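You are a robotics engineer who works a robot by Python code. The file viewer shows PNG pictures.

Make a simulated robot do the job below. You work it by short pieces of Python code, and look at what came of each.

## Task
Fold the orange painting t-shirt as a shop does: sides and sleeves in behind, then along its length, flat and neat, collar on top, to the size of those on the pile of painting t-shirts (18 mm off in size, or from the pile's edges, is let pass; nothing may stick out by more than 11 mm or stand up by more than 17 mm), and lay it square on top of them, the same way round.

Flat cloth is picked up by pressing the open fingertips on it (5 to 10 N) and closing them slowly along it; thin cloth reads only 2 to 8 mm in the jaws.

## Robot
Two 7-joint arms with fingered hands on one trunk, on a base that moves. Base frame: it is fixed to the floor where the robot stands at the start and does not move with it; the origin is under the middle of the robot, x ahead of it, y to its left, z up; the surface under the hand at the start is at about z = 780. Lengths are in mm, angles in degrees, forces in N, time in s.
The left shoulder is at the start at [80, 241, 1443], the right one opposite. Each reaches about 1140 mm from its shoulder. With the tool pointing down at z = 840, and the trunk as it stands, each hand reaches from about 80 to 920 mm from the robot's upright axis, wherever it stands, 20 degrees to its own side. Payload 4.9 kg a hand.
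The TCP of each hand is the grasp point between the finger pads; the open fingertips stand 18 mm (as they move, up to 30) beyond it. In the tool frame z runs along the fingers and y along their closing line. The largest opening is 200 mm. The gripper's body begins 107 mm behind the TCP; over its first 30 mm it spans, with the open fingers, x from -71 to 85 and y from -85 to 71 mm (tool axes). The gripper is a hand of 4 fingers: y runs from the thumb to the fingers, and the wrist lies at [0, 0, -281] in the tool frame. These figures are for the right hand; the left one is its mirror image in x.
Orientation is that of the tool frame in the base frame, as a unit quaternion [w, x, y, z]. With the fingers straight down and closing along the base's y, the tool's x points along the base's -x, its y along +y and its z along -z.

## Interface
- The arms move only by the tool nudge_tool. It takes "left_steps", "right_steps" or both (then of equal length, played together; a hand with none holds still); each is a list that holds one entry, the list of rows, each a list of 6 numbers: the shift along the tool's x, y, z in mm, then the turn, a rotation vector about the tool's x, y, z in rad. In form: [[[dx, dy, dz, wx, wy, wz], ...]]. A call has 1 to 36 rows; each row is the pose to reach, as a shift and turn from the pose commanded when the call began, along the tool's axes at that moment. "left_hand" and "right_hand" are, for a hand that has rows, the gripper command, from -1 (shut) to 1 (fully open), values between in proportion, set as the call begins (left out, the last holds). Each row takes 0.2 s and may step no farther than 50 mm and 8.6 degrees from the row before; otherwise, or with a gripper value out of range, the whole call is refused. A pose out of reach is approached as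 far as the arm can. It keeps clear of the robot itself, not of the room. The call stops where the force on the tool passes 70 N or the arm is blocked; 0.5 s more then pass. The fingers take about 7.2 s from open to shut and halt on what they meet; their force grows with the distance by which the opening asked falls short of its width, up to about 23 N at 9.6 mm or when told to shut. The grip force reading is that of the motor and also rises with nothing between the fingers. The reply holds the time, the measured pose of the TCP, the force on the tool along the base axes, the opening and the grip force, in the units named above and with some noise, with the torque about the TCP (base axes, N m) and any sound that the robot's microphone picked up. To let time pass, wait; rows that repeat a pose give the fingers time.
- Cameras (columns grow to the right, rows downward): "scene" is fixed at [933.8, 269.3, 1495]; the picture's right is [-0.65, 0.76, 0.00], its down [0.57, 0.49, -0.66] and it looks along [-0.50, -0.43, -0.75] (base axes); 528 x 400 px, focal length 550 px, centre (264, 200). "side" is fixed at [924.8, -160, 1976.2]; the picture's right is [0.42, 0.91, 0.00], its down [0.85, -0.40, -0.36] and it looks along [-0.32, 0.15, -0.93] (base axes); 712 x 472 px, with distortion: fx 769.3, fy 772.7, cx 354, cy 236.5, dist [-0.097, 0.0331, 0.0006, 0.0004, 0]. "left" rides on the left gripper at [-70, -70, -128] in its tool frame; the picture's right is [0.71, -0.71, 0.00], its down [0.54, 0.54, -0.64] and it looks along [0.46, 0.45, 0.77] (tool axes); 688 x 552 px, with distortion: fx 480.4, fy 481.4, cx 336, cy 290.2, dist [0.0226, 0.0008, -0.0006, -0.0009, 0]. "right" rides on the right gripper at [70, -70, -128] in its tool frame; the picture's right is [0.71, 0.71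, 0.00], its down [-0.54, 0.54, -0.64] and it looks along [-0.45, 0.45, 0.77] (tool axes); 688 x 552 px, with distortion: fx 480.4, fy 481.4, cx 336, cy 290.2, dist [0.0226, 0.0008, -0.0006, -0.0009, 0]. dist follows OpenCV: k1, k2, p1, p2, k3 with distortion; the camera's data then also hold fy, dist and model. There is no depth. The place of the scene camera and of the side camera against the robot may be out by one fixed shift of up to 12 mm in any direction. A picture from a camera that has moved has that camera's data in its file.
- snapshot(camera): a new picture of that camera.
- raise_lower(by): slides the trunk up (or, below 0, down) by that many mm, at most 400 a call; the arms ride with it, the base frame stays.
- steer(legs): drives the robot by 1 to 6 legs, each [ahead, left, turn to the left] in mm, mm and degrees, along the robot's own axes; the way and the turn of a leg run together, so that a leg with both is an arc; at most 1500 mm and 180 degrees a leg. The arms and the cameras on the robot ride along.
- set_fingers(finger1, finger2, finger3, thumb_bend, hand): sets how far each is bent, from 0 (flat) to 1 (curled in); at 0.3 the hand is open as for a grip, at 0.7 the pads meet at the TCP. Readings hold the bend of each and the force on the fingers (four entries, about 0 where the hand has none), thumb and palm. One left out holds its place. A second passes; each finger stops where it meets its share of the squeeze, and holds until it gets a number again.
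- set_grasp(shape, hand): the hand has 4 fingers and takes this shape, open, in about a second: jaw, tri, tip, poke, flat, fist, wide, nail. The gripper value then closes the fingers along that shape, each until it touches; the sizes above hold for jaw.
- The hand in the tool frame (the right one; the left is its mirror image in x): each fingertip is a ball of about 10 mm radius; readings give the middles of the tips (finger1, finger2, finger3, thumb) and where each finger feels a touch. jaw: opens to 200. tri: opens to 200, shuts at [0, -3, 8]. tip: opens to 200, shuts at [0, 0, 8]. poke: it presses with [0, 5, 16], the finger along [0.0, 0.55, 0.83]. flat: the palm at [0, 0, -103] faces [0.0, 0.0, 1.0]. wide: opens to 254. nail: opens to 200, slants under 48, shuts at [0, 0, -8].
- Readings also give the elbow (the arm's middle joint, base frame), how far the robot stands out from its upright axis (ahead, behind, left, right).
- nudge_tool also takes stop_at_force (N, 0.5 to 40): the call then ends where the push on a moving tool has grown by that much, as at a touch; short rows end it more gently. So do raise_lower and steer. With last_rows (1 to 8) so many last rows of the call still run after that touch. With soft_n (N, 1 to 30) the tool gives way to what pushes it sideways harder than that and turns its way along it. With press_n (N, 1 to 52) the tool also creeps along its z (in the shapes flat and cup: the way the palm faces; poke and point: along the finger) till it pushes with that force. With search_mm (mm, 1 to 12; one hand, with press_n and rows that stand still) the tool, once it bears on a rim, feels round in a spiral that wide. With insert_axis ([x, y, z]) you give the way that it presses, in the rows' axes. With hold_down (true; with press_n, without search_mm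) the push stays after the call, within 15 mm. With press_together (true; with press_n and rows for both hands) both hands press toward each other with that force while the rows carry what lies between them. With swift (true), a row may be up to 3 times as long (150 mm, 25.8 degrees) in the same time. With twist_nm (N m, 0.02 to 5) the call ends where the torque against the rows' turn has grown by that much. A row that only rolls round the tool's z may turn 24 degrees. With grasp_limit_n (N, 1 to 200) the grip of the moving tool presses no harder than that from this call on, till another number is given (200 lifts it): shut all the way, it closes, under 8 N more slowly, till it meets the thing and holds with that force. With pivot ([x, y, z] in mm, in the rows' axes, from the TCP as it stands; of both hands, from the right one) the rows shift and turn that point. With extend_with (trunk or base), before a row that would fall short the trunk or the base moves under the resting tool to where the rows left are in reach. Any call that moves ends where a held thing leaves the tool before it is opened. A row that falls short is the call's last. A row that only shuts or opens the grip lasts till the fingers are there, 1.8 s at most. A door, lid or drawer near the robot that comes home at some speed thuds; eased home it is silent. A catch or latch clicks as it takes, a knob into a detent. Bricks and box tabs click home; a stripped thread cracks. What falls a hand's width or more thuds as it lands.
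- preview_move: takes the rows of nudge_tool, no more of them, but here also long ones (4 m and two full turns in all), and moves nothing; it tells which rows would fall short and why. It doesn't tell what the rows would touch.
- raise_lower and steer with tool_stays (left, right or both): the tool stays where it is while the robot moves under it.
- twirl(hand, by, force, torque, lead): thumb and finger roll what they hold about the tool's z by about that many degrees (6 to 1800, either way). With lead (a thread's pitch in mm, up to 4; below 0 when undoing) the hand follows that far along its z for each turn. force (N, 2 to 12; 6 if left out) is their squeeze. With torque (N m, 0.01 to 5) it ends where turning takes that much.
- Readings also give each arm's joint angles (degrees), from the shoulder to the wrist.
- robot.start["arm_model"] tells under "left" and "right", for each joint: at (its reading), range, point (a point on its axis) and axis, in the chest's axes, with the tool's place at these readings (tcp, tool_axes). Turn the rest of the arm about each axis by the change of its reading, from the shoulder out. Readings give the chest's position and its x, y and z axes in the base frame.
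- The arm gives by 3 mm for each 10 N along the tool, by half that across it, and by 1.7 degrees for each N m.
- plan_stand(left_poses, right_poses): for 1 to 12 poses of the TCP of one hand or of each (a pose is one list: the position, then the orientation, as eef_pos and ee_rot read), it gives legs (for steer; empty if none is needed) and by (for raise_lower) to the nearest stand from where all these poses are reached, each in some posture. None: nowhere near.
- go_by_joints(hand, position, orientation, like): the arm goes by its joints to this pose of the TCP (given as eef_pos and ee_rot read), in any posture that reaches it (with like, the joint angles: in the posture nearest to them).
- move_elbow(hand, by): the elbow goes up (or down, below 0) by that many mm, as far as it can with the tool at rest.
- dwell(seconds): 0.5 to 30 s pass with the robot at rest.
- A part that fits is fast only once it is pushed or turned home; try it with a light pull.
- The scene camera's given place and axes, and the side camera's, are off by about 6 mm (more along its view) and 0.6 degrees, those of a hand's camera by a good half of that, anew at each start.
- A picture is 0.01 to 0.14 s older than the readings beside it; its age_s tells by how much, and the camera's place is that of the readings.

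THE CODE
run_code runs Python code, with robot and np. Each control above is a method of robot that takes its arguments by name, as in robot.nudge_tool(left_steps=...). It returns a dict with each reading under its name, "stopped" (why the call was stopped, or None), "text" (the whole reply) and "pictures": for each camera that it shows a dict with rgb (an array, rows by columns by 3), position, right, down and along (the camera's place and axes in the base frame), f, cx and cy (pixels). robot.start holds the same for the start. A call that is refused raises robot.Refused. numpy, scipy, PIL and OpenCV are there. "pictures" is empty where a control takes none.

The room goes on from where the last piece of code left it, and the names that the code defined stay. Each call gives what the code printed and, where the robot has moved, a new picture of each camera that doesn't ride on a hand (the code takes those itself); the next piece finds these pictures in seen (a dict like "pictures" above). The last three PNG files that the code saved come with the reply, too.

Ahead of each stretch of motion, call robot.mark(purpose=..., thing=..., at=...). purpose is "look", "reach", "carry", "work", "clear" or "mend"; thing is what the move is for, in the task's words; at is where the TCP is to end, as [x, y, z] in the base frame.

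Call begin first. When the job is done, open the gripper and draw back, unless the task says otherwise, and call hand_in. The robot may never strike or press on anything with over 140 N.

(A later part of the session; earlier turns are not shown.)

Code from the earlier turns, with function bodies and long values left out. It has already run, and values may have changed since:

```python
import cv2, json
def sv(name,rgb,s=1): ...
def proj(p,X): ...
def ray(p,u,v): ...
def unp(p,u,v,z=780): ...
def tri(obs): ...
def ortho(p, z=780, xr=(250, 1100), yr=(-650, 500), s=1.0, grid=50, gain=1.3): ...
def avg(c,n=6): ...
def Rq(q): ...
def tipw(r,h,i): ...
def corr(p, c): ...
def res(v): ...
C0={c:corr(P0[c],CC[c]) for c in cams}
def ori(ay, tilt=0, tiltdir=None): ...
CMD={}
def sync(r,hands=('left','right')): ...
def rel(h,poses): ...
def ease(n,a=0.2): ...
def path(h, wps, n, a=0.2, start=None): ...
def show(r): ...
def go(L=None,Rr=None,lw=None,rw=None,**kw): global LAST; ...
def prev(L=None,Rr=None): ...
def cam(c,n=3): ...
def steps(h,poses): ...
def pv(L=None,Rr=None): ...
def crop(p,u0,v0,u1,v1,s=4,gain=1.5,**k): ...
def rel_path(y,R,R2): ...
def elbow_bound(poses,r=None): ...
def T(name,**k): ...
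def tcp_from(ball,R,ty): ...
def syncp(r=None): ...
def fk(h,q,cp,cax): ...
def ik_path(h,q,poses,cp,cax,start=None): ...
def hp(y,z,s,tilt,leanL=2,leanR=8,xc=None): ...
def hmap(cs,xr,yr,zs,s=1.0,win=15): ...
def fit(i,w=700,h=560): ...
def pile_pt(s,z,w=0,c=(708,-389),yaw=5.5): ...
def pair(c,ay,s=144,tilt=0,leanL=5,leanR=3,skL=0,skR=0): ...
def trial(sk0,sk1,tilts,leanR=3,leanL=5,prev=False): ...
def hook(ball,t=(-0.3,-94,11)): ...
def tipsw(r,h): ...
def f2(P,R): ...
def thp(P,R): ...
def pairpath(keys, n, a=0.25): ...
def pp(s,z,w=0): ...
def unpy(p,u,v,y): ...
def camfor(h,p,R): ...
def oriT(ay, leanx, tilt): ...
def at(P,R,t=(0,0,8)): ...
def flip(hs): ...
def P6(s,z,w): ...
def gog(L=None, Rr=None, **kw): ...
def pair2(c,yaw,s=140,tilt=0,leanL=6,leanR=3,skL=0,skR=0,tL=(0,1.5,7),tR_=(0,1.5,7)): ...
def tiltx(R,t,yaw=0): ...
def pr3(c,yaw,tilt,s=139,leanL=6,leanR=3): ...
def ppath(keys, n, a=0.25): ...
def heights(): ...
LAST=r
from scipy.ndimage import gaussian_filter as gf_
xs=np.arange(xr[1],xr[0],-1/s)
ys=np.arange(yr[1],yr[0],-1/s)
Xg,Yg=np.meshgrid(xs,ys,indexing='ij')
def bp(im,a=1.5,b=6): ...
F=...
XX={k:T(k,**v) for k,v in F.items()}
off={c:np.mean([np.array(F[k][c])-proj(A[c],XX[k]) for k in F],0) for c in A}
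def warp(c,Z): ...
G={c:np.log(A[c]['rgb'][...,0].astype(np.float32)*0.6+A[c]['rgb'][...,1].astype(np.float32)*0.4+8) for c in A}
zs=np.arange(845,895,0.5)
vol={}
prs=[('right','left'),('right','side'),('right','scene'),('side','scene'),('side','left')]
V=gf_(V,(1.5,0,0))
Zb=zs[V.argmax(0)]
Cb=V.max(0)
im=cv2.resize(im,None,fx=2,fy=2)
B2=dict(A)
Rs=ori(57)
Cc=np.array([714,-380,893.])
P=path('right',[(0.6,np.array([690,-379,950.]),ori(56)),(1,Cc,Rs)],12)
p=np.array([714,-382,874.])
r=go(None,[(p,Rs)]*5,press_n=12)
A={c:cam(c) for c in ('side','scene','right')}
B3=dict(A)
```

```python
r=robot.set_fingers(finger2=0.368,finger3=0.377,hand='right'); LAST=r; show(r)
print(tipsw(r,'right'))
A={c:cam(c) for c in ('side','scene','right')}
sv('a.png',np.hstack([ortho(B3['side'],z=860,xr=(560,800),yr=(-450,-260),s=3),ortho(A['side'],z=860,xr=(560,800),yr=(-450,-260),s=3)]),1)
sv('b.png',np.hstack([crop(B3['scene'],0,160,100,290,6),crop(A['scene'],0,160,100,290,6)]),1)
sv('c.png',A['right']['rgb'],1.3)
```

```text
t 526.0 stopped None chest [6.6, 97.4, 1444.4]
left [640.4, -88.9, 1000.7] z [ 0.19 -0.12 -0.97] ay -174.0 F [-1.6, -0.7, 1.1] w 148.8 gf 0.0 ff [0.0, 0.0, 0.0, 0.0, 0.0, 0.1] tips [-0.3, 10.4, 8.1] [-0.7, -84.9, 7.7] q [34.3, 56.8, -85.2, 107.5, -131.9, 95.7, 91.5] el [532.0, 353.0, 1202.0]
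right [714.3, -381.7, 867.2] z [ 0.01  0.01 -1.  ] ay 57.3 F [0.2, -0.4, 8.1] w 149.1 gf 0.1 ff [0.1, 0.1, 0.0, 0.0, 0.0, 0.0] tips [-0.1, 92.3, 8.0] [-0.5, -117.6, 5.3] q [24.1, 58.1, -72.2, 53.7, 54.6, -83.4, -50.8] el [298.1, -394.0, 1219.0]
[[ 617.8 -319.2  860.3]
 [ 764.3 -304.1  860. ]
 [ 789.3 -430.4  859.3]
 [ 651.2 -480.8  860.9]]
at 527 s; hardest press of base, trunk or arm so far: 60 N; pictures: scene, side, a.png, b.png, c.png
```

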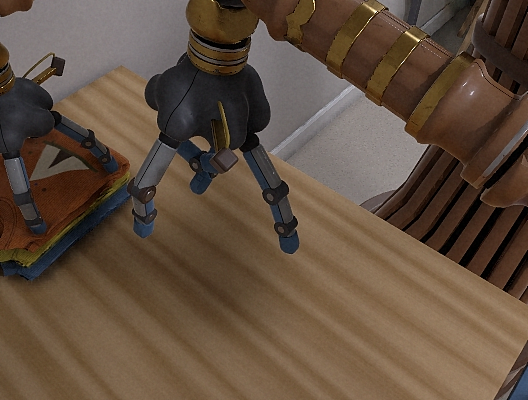

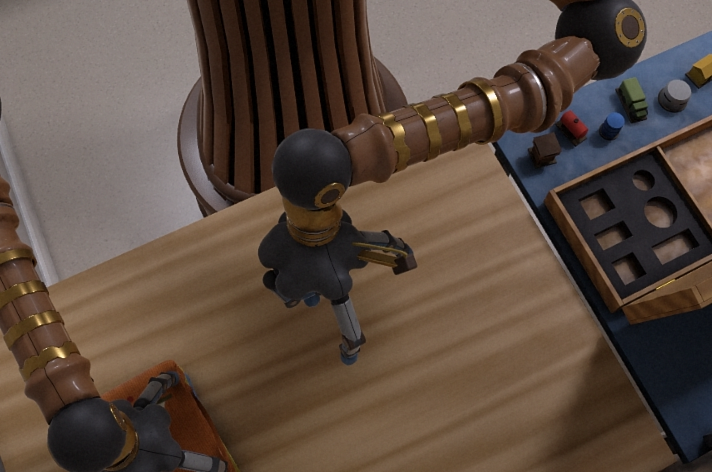

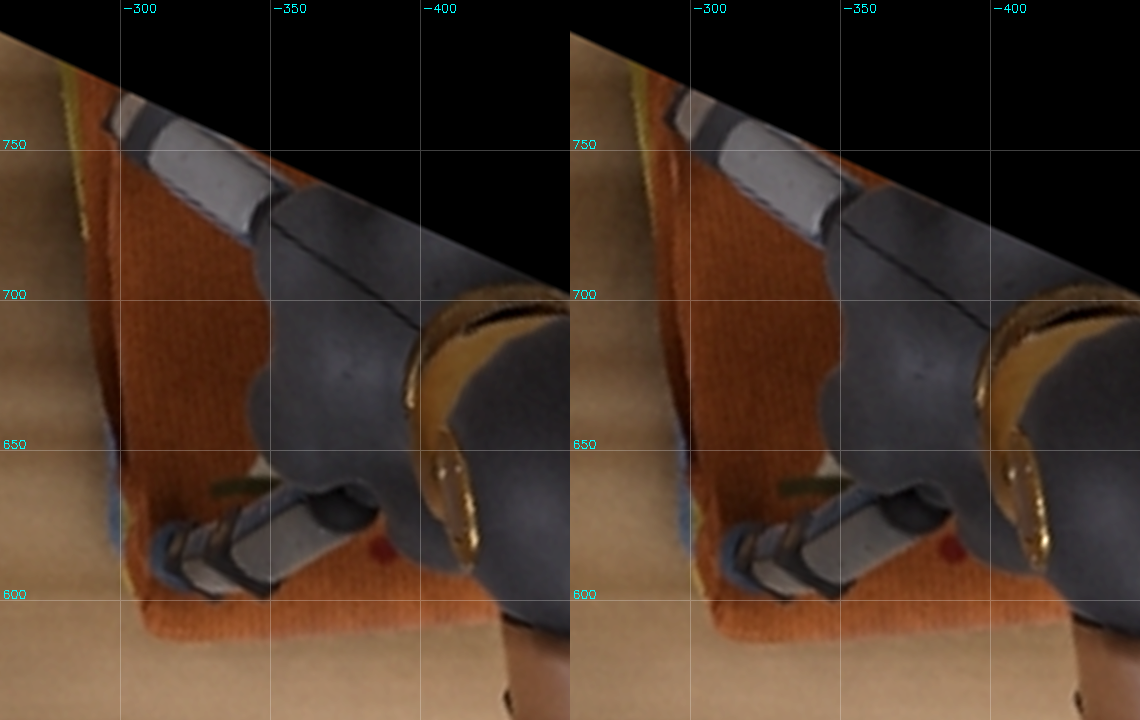

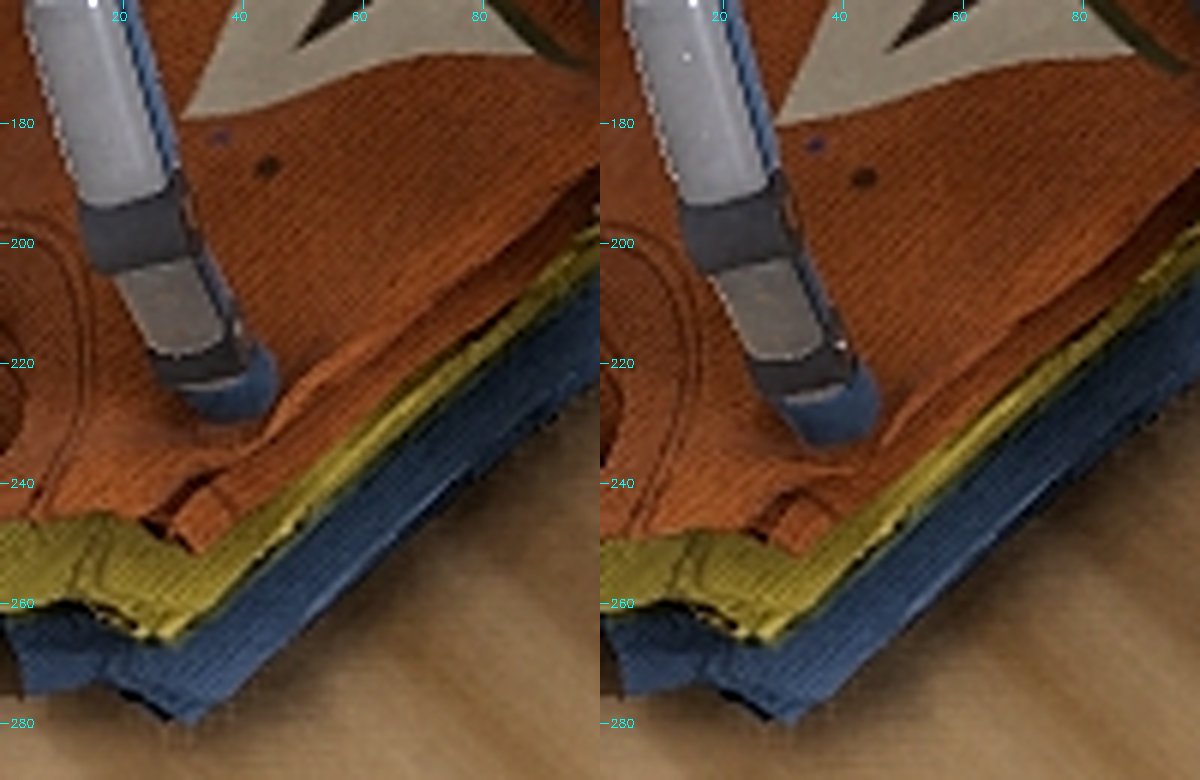

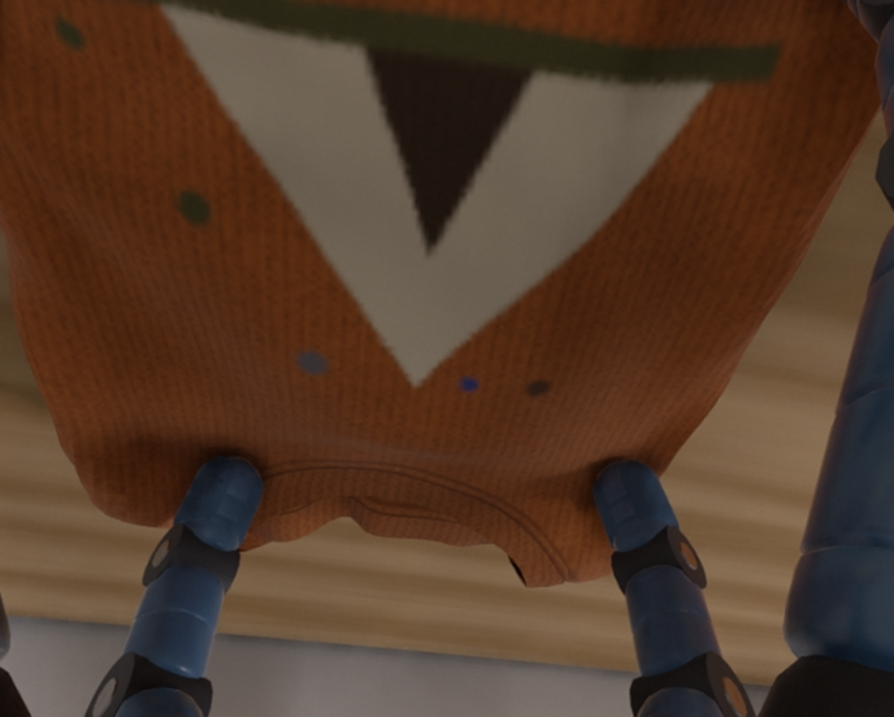

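```python
sync(LAST,('right',))
p0=CMD['right'][0]
end=np.array([615,-385,1025.])
robot.mark(purpose='clear',thing='folded orange t-shirt',at=end.tolist())
P=path('right',[(0.25,p0+np.array([0,0,32]),Rs),(0.55,np.array([697,-383,960.]),Rs),(1,end,ori(53))],14)
print(pv(None,P))
r=gog(None,P)
A={c:cam(c,10) for c in ('side','scene','right','left')}
sv('a.png',np.hstack([ortho(C0['right'],z=840,xr=(560,870),yr=(-520,-260),s=2.4,grid=20),ortho(A['right'],z=863,xr=(560,870),yr=(-520,-260),s=2.4,grid=20)]),1)
sv('b.png',np.hstack([crop(B2['scene'],0,100,150,300,4),crop(A['scene'],0,100,150,300,4)]),1)
sv('c.png',np.hstack([crop(B2['left'],380,130,680,430,2.2,gain=2.2),crop(A['left'],380,130,680,430,2.2,gain=2.2)]),1)
```

```text
every row is in reach
t 527.8 stopped stopped in row 5 (right hand): the held thing left the tool; the commanded pose is now the measured one chest [7.4, 97.0, 1444.4]
left [640.5, -88.9, 1000.8] z [ 0.19 -0.12 -0.97] ay -174.0 F [-1.6, -0.6, 1.1] w 148.8 gf 0.2 ff [0.0, 0.1, 0.0, 0.0, 0.0, 0.0] tips [-0.3, 10.4, 8.1] [-0.7, -84.9, 7.7] q [34.4, 56.8, -85.2, 107.7, -131.9, 95.7, 91.5] el [532.0, 353.0, 1202.0]
right [714.0, -381.3, 901.5] z [-0.   -0.01 -1.  ] ay 56.8 F [1.9, -0.4, 1.0] w 148.4 gf 0.0 ff [0.1, 0.0, 0.0, 0.1, 0.0, 0.0] tips [0.3, 94.0, 9.5] [-0.4, -115.4, 5.3] q [25.3, 59.3, -71.7, 58.0, 54.3, -87.5, -48.3] el [297.0, -404.0, 1228.0]
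t 530.9 stopped None chest [6.9, 96.6, 1444.1]
left [640.4, -89.4, 1000.6] z [ 0.19 -0.12 -0.97] ay -174.0 F [-1.4, -0.5, 1.1] w 148.8 gf 0.1 ff [0.0, 0.1, 0.1, 0.0, 0.0, 0.0] tips [-0.3, 10.4, 8.1] [-0.7, -84.9, 7.7] q [34.3, 56.8, -85.2, 107.6, -131.9, 95.7, 91.5] el [532.0, 353.0, 1202.0]
right [615.1, -384.7, 1024.6] z [-0.01  0.   -1.  ] ay 53.1 F [-0.3, 0.3, 1.2] w 148.4 gf 0.0 ff [0.0, 0.0, 0.0, 0.1, 0.1, 0.1] tips [0.3, 94.0, 9.5] [-0.4, -115.4, 5.3] q [41.9, 60.9, -74.5, 89.0, 59.7, -103.1, -33.5] el [215.0, -484.0, 1237.0]
at 531 s; hardest press of base, trunk or arm so far: 60 N; pictures: scene, side, a.png, b.png, c.png
```

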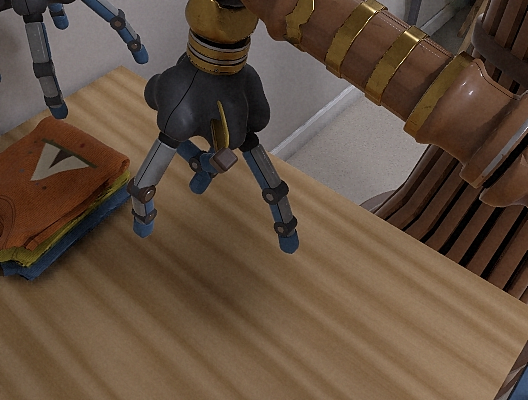

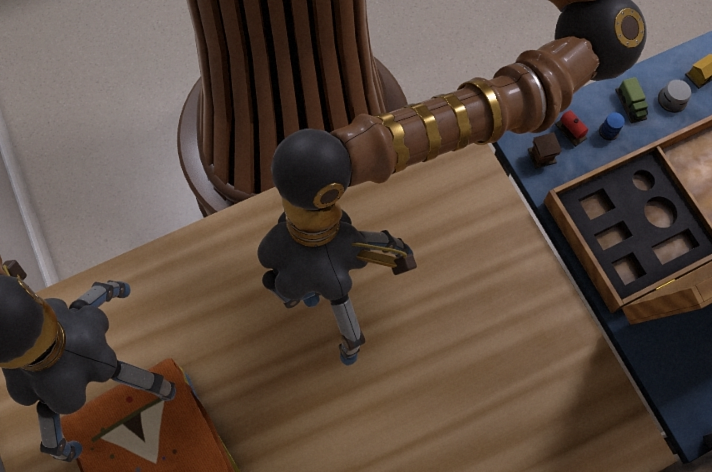

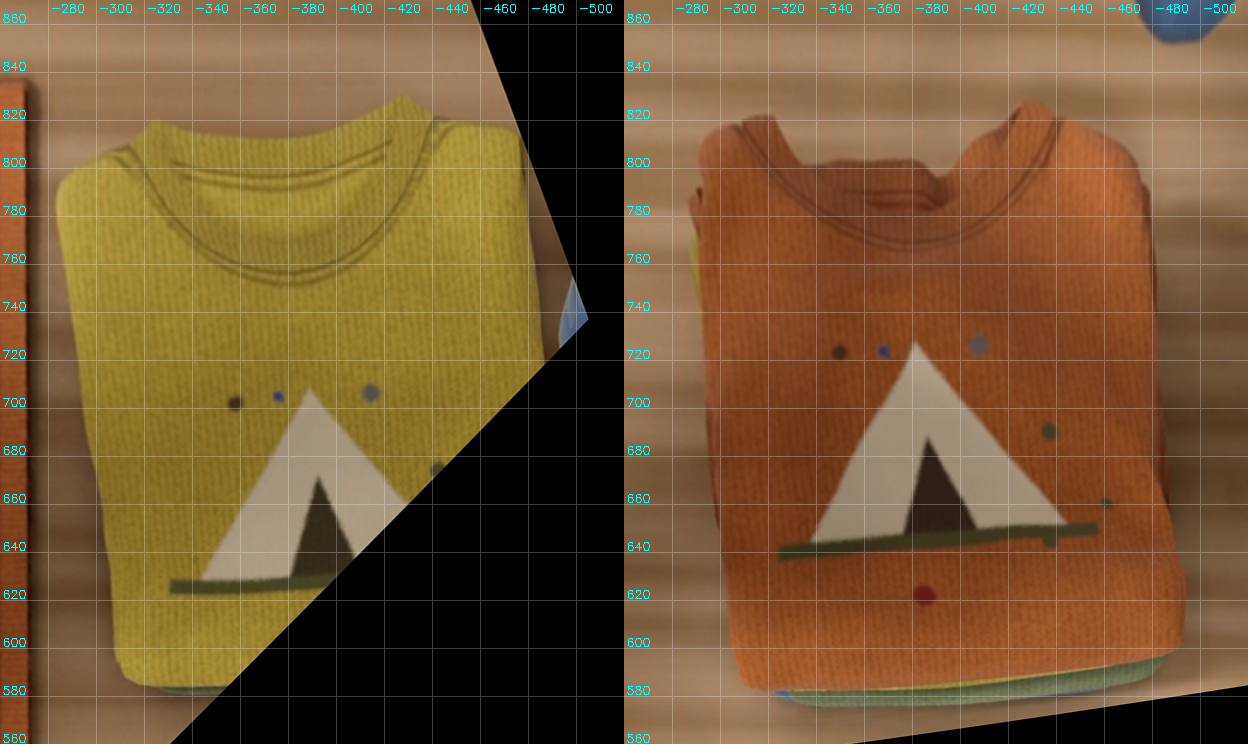

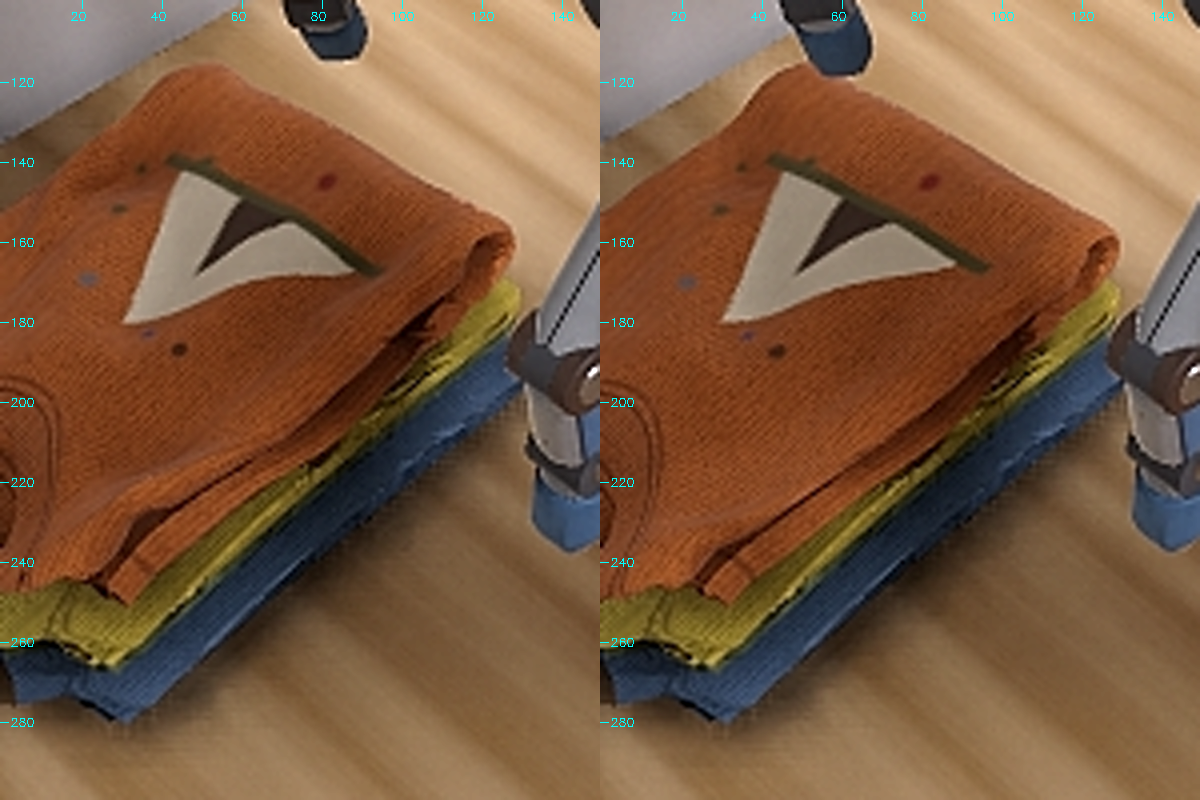

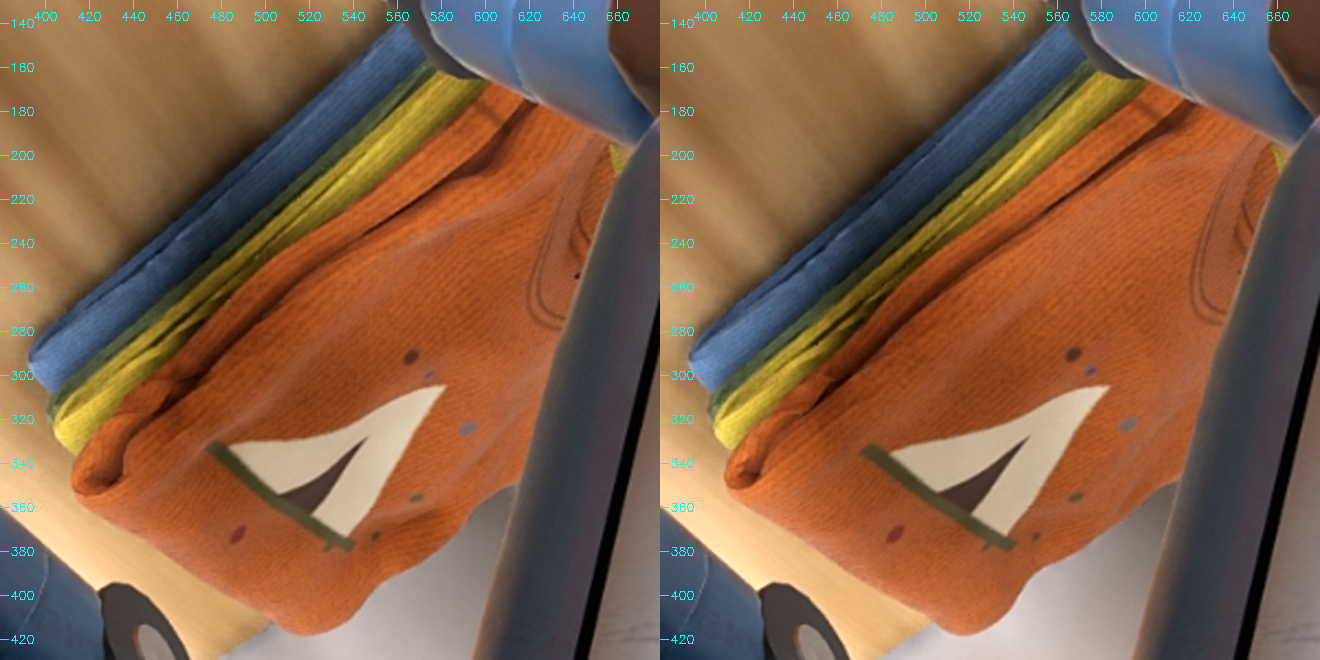

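```python
G={c:np.log(A[c]['rgb'][...,0].astype(np.float32)*0.6+A[c]['rgb'][...,1].astype(np.float32)*0.4+8) for c in A}
vol={pr:[] for pr in prs}
for z in zs:
    W={}
    for c in A:
        b=bp(warp(c,z),2.2,7); W[c]=b/np.sqrt(gf_(b*b,6)+1e-6)
    for pr in prs: vol[pr].append(gf_(W[pr[0]]*W[pr[1]],9))
V=gf_(sum(np.array(v) for v in vol.values()),(1.5,0,0))
Zb=zs[V.argmax(0)]; Cb=V.max(0)
im=cv2.applyColorMap(np.clip((Zb-850)*255/40,0,255).astype(np.uint8),cv2.COLORMAP_TURBO)[...,::-1].copy()
im[Cb<0.75]=200
im=cv2.resize(im,None,fx=2,fy=2)
for i in range(15,len(xs),30):
    for j in range(15,len(ys),30):
        if Cb[i,j]>0.75: cv2.putText(im,'%d'%Zb[i,j],(2*j-14,2*i+4),0,0.45,(0,0,0),1)
sv('a.png',im,1)
print('median',np.median(Zb[(Cb>1.2)&(Yg<-305)&(Yg>-480)&(Xg>605)]))
# silhouette rays over the near right corner
def ray(p,u,v):
    from scipy.optimize import least_squares
    out=[]
    for y in (-465,-475,-485,-492):
        s_=least_squares(lambda q:proj(p,np.array([q[0],y,q[1]]))-np.array([u,v]),[620,870]); out.append((y,np.round(s_.x).tolist()))
    return out
print('left',ray(A['left'],517-off['left'][0],418-off['left'][1]))
print('scene',ray(A['scene'],48-off['scene'][0],116.5-off['scene'][1]))
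sv('b.png',np.hstack([ortho(A['side'],z=860,xr=(560,800),yr=(-520,-260),s=2.6,grid=20),ortho(A['right'],z=860,xr=(600,840),yr=(-520,-260),s=2.6,grid=20)]),1)
```

```text
median 868.0
left [(-465, [610.0, 879.0]), (-475, [608.0, 873.0]), (-485, [607.0, 868.0]), (-492, [606.0, 864.0])]
scene [(-465, [624.0, 888.0]), (-475, [620.0, 880.0]), (-485, [616.0, 871.0]), (-492, [613.0, 866.0])]
at 531 s; hardest press of base, trunk or arm so far: 60 N; pictures: a.png, b.png
```

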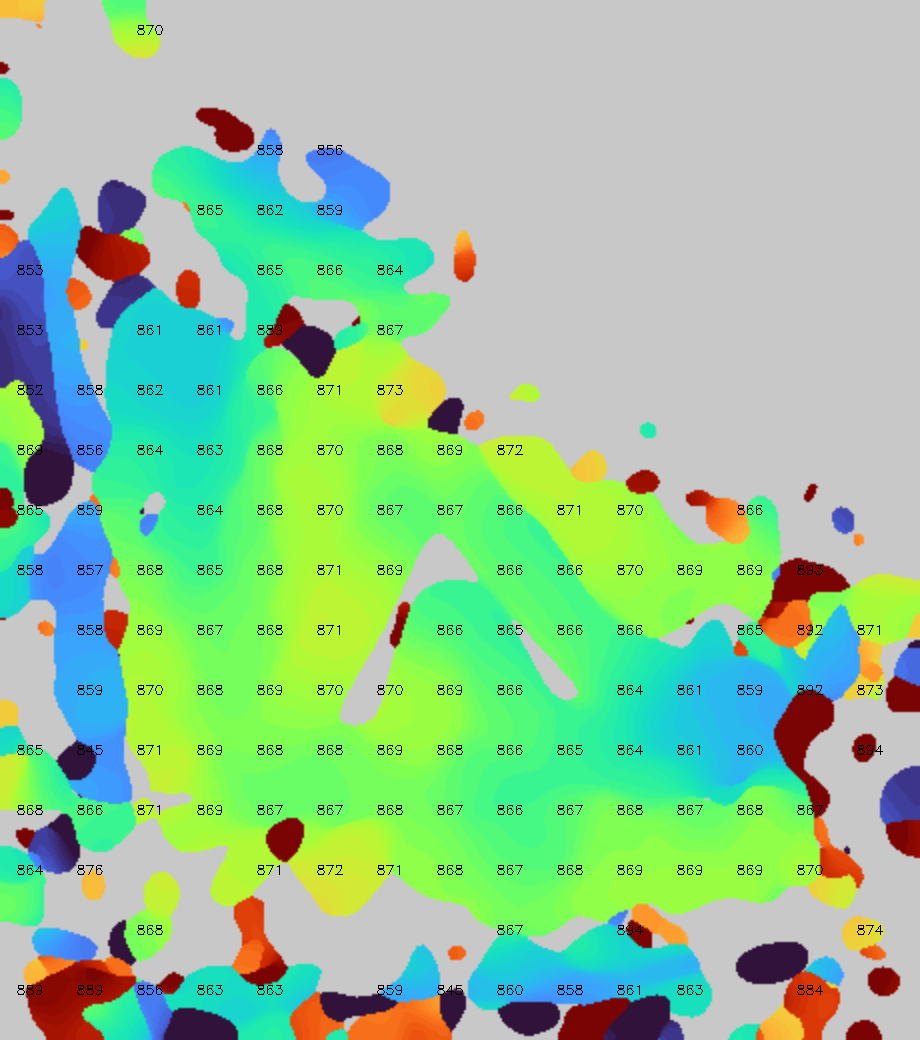

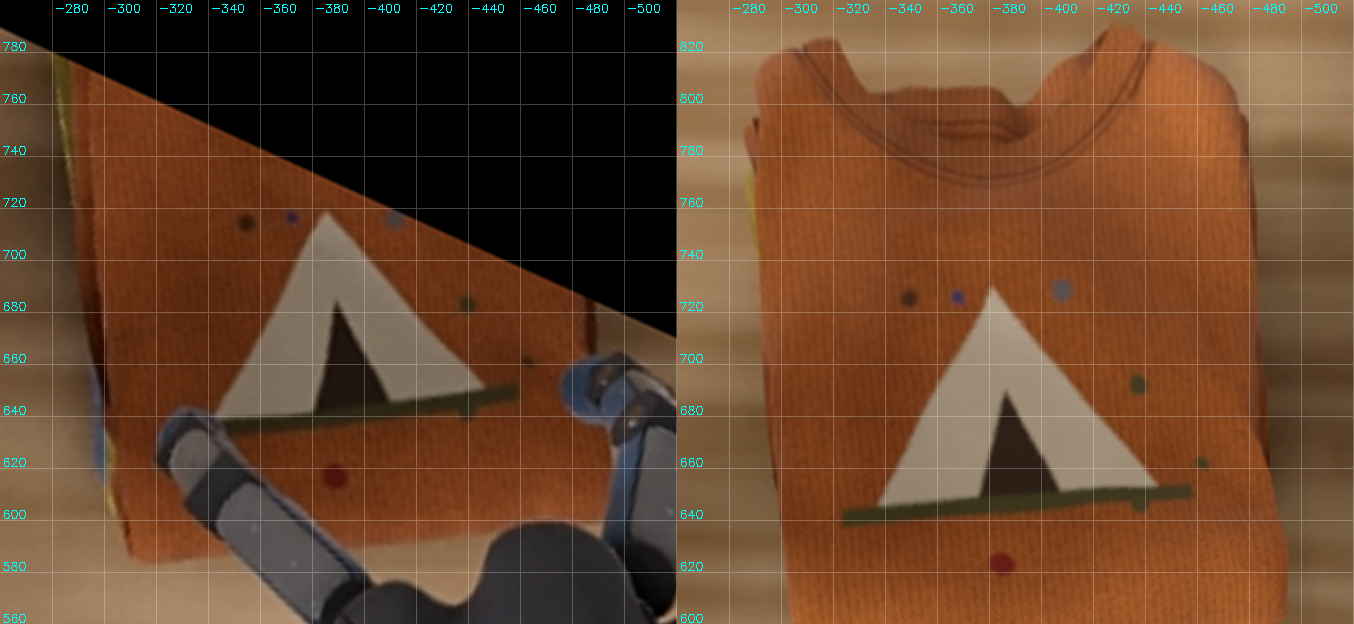

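```python
robot.mark(purpose='clear',thing='folded orange t-shirt',at=[640,-89,1000])
r=robot.set_grasp(shape='jaw',hand='left'); LAST=r; show(r)
A={c:cam(c) for c in ('side','scene','right','left')}
sv('a.png',np.hstack([C0['side']['rgb'],A['side']['rgb']]),1)
sv('b.png',A['right']['rgb'],1.3)
sv('c.png',A['left']['rgb'],1.3)
```

```text
t 531.8 stopped None chest [7.0, 96.6, 1444.1]
left [640.5, -89.4, 1000.6] z [ 0.19 -0.12 -0.97] ay -174.0 F [-1.4, -0.7, 1.0] w 188.3 gf 0.1 ff [0.1, 0.0, 0.1, 0.0, 0.1, 0.0] tips [0.2, 106.1, 9.9] [0.2, -109.4, 8.0] q [34.3, 56.8, -85.2, 107.6, -131.9, 95.7, 91.5] el [532.0, 353.0, 1202.0]
right [615.1, -384.6, 1024.5] z [-0.01  0.   -1.  ] ay 53.1 F [-0.3, 0.3, 1.1] w 148.4 gf 0.1 ff [0.0, 0.0, 0.0, 0.1, 0.0, 0.0] tips [0.3, 94.0, 9.5] [-0.4, -115.4, 5.3] q [41.9, 60.9, -74.5, 89.0, 59.7, -103.1, -33.5] el [215.0, -484.0, 1237.0]
at 532 s; hardest press of base, trunk or arm so far: 60 N; pictures: scene, side, a.png, b.png, c.png
```

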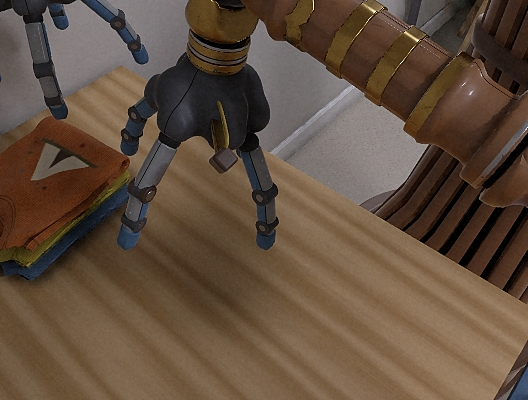

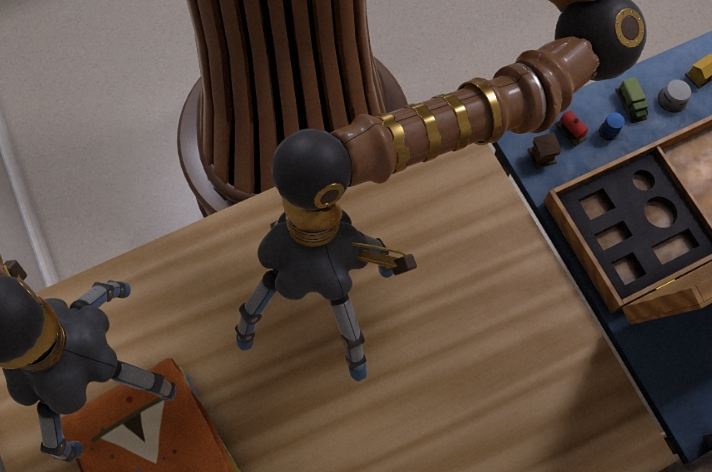

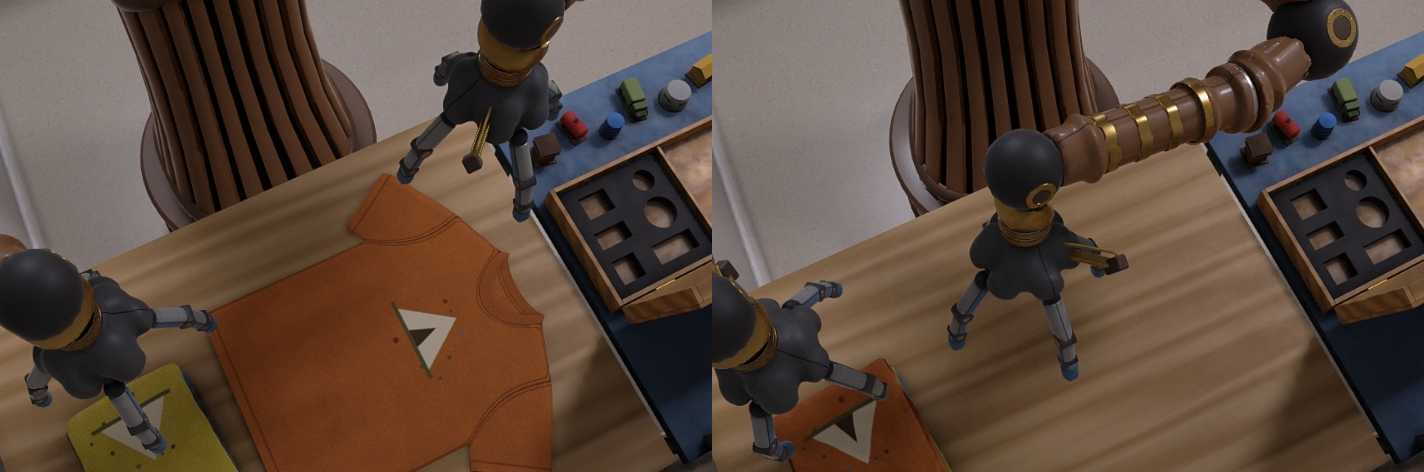

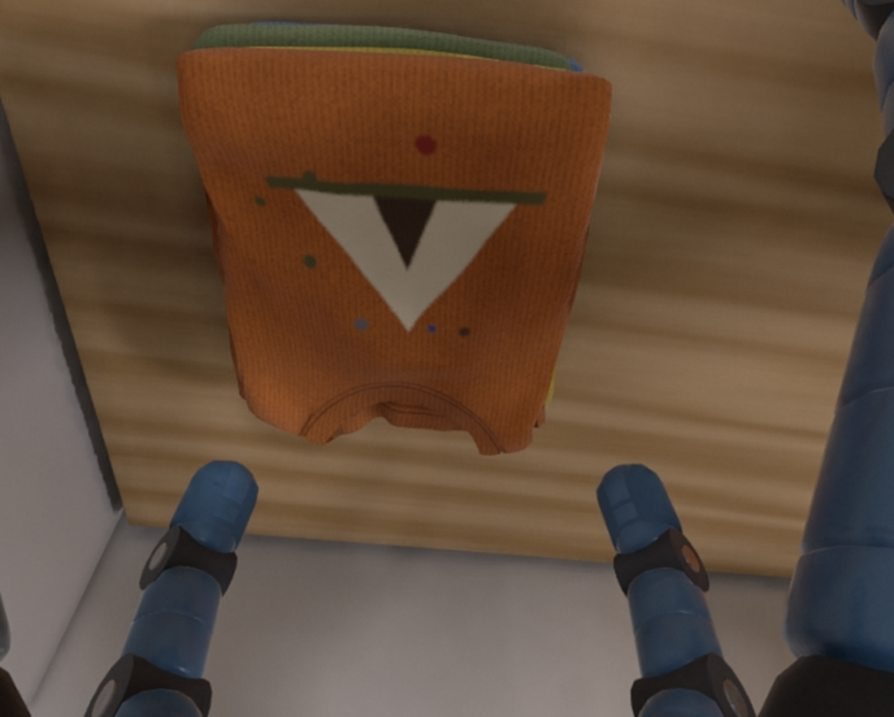

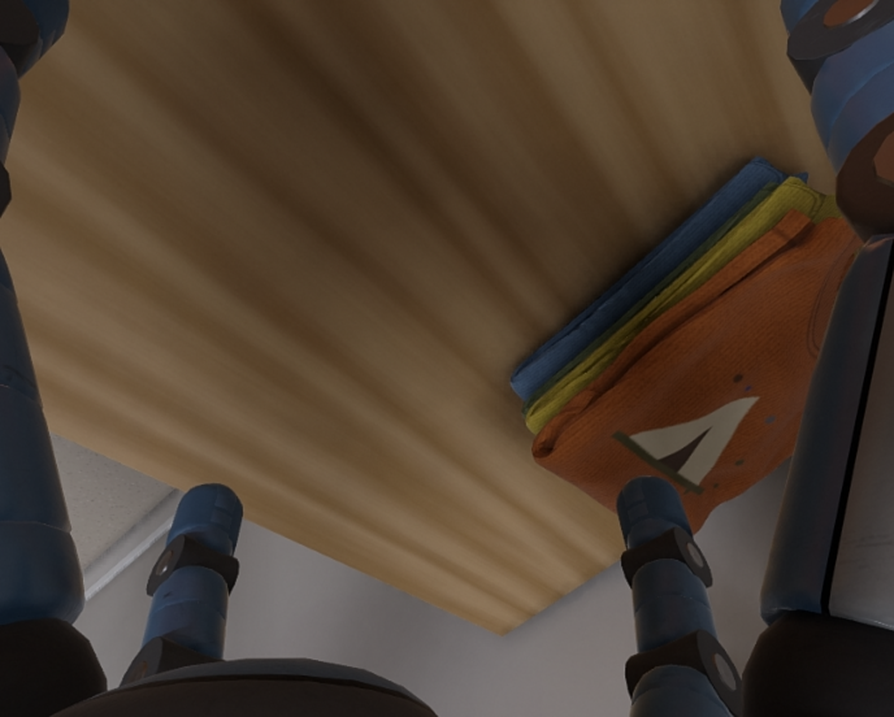

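Request:
hand_in()

```text
Handed in.
```

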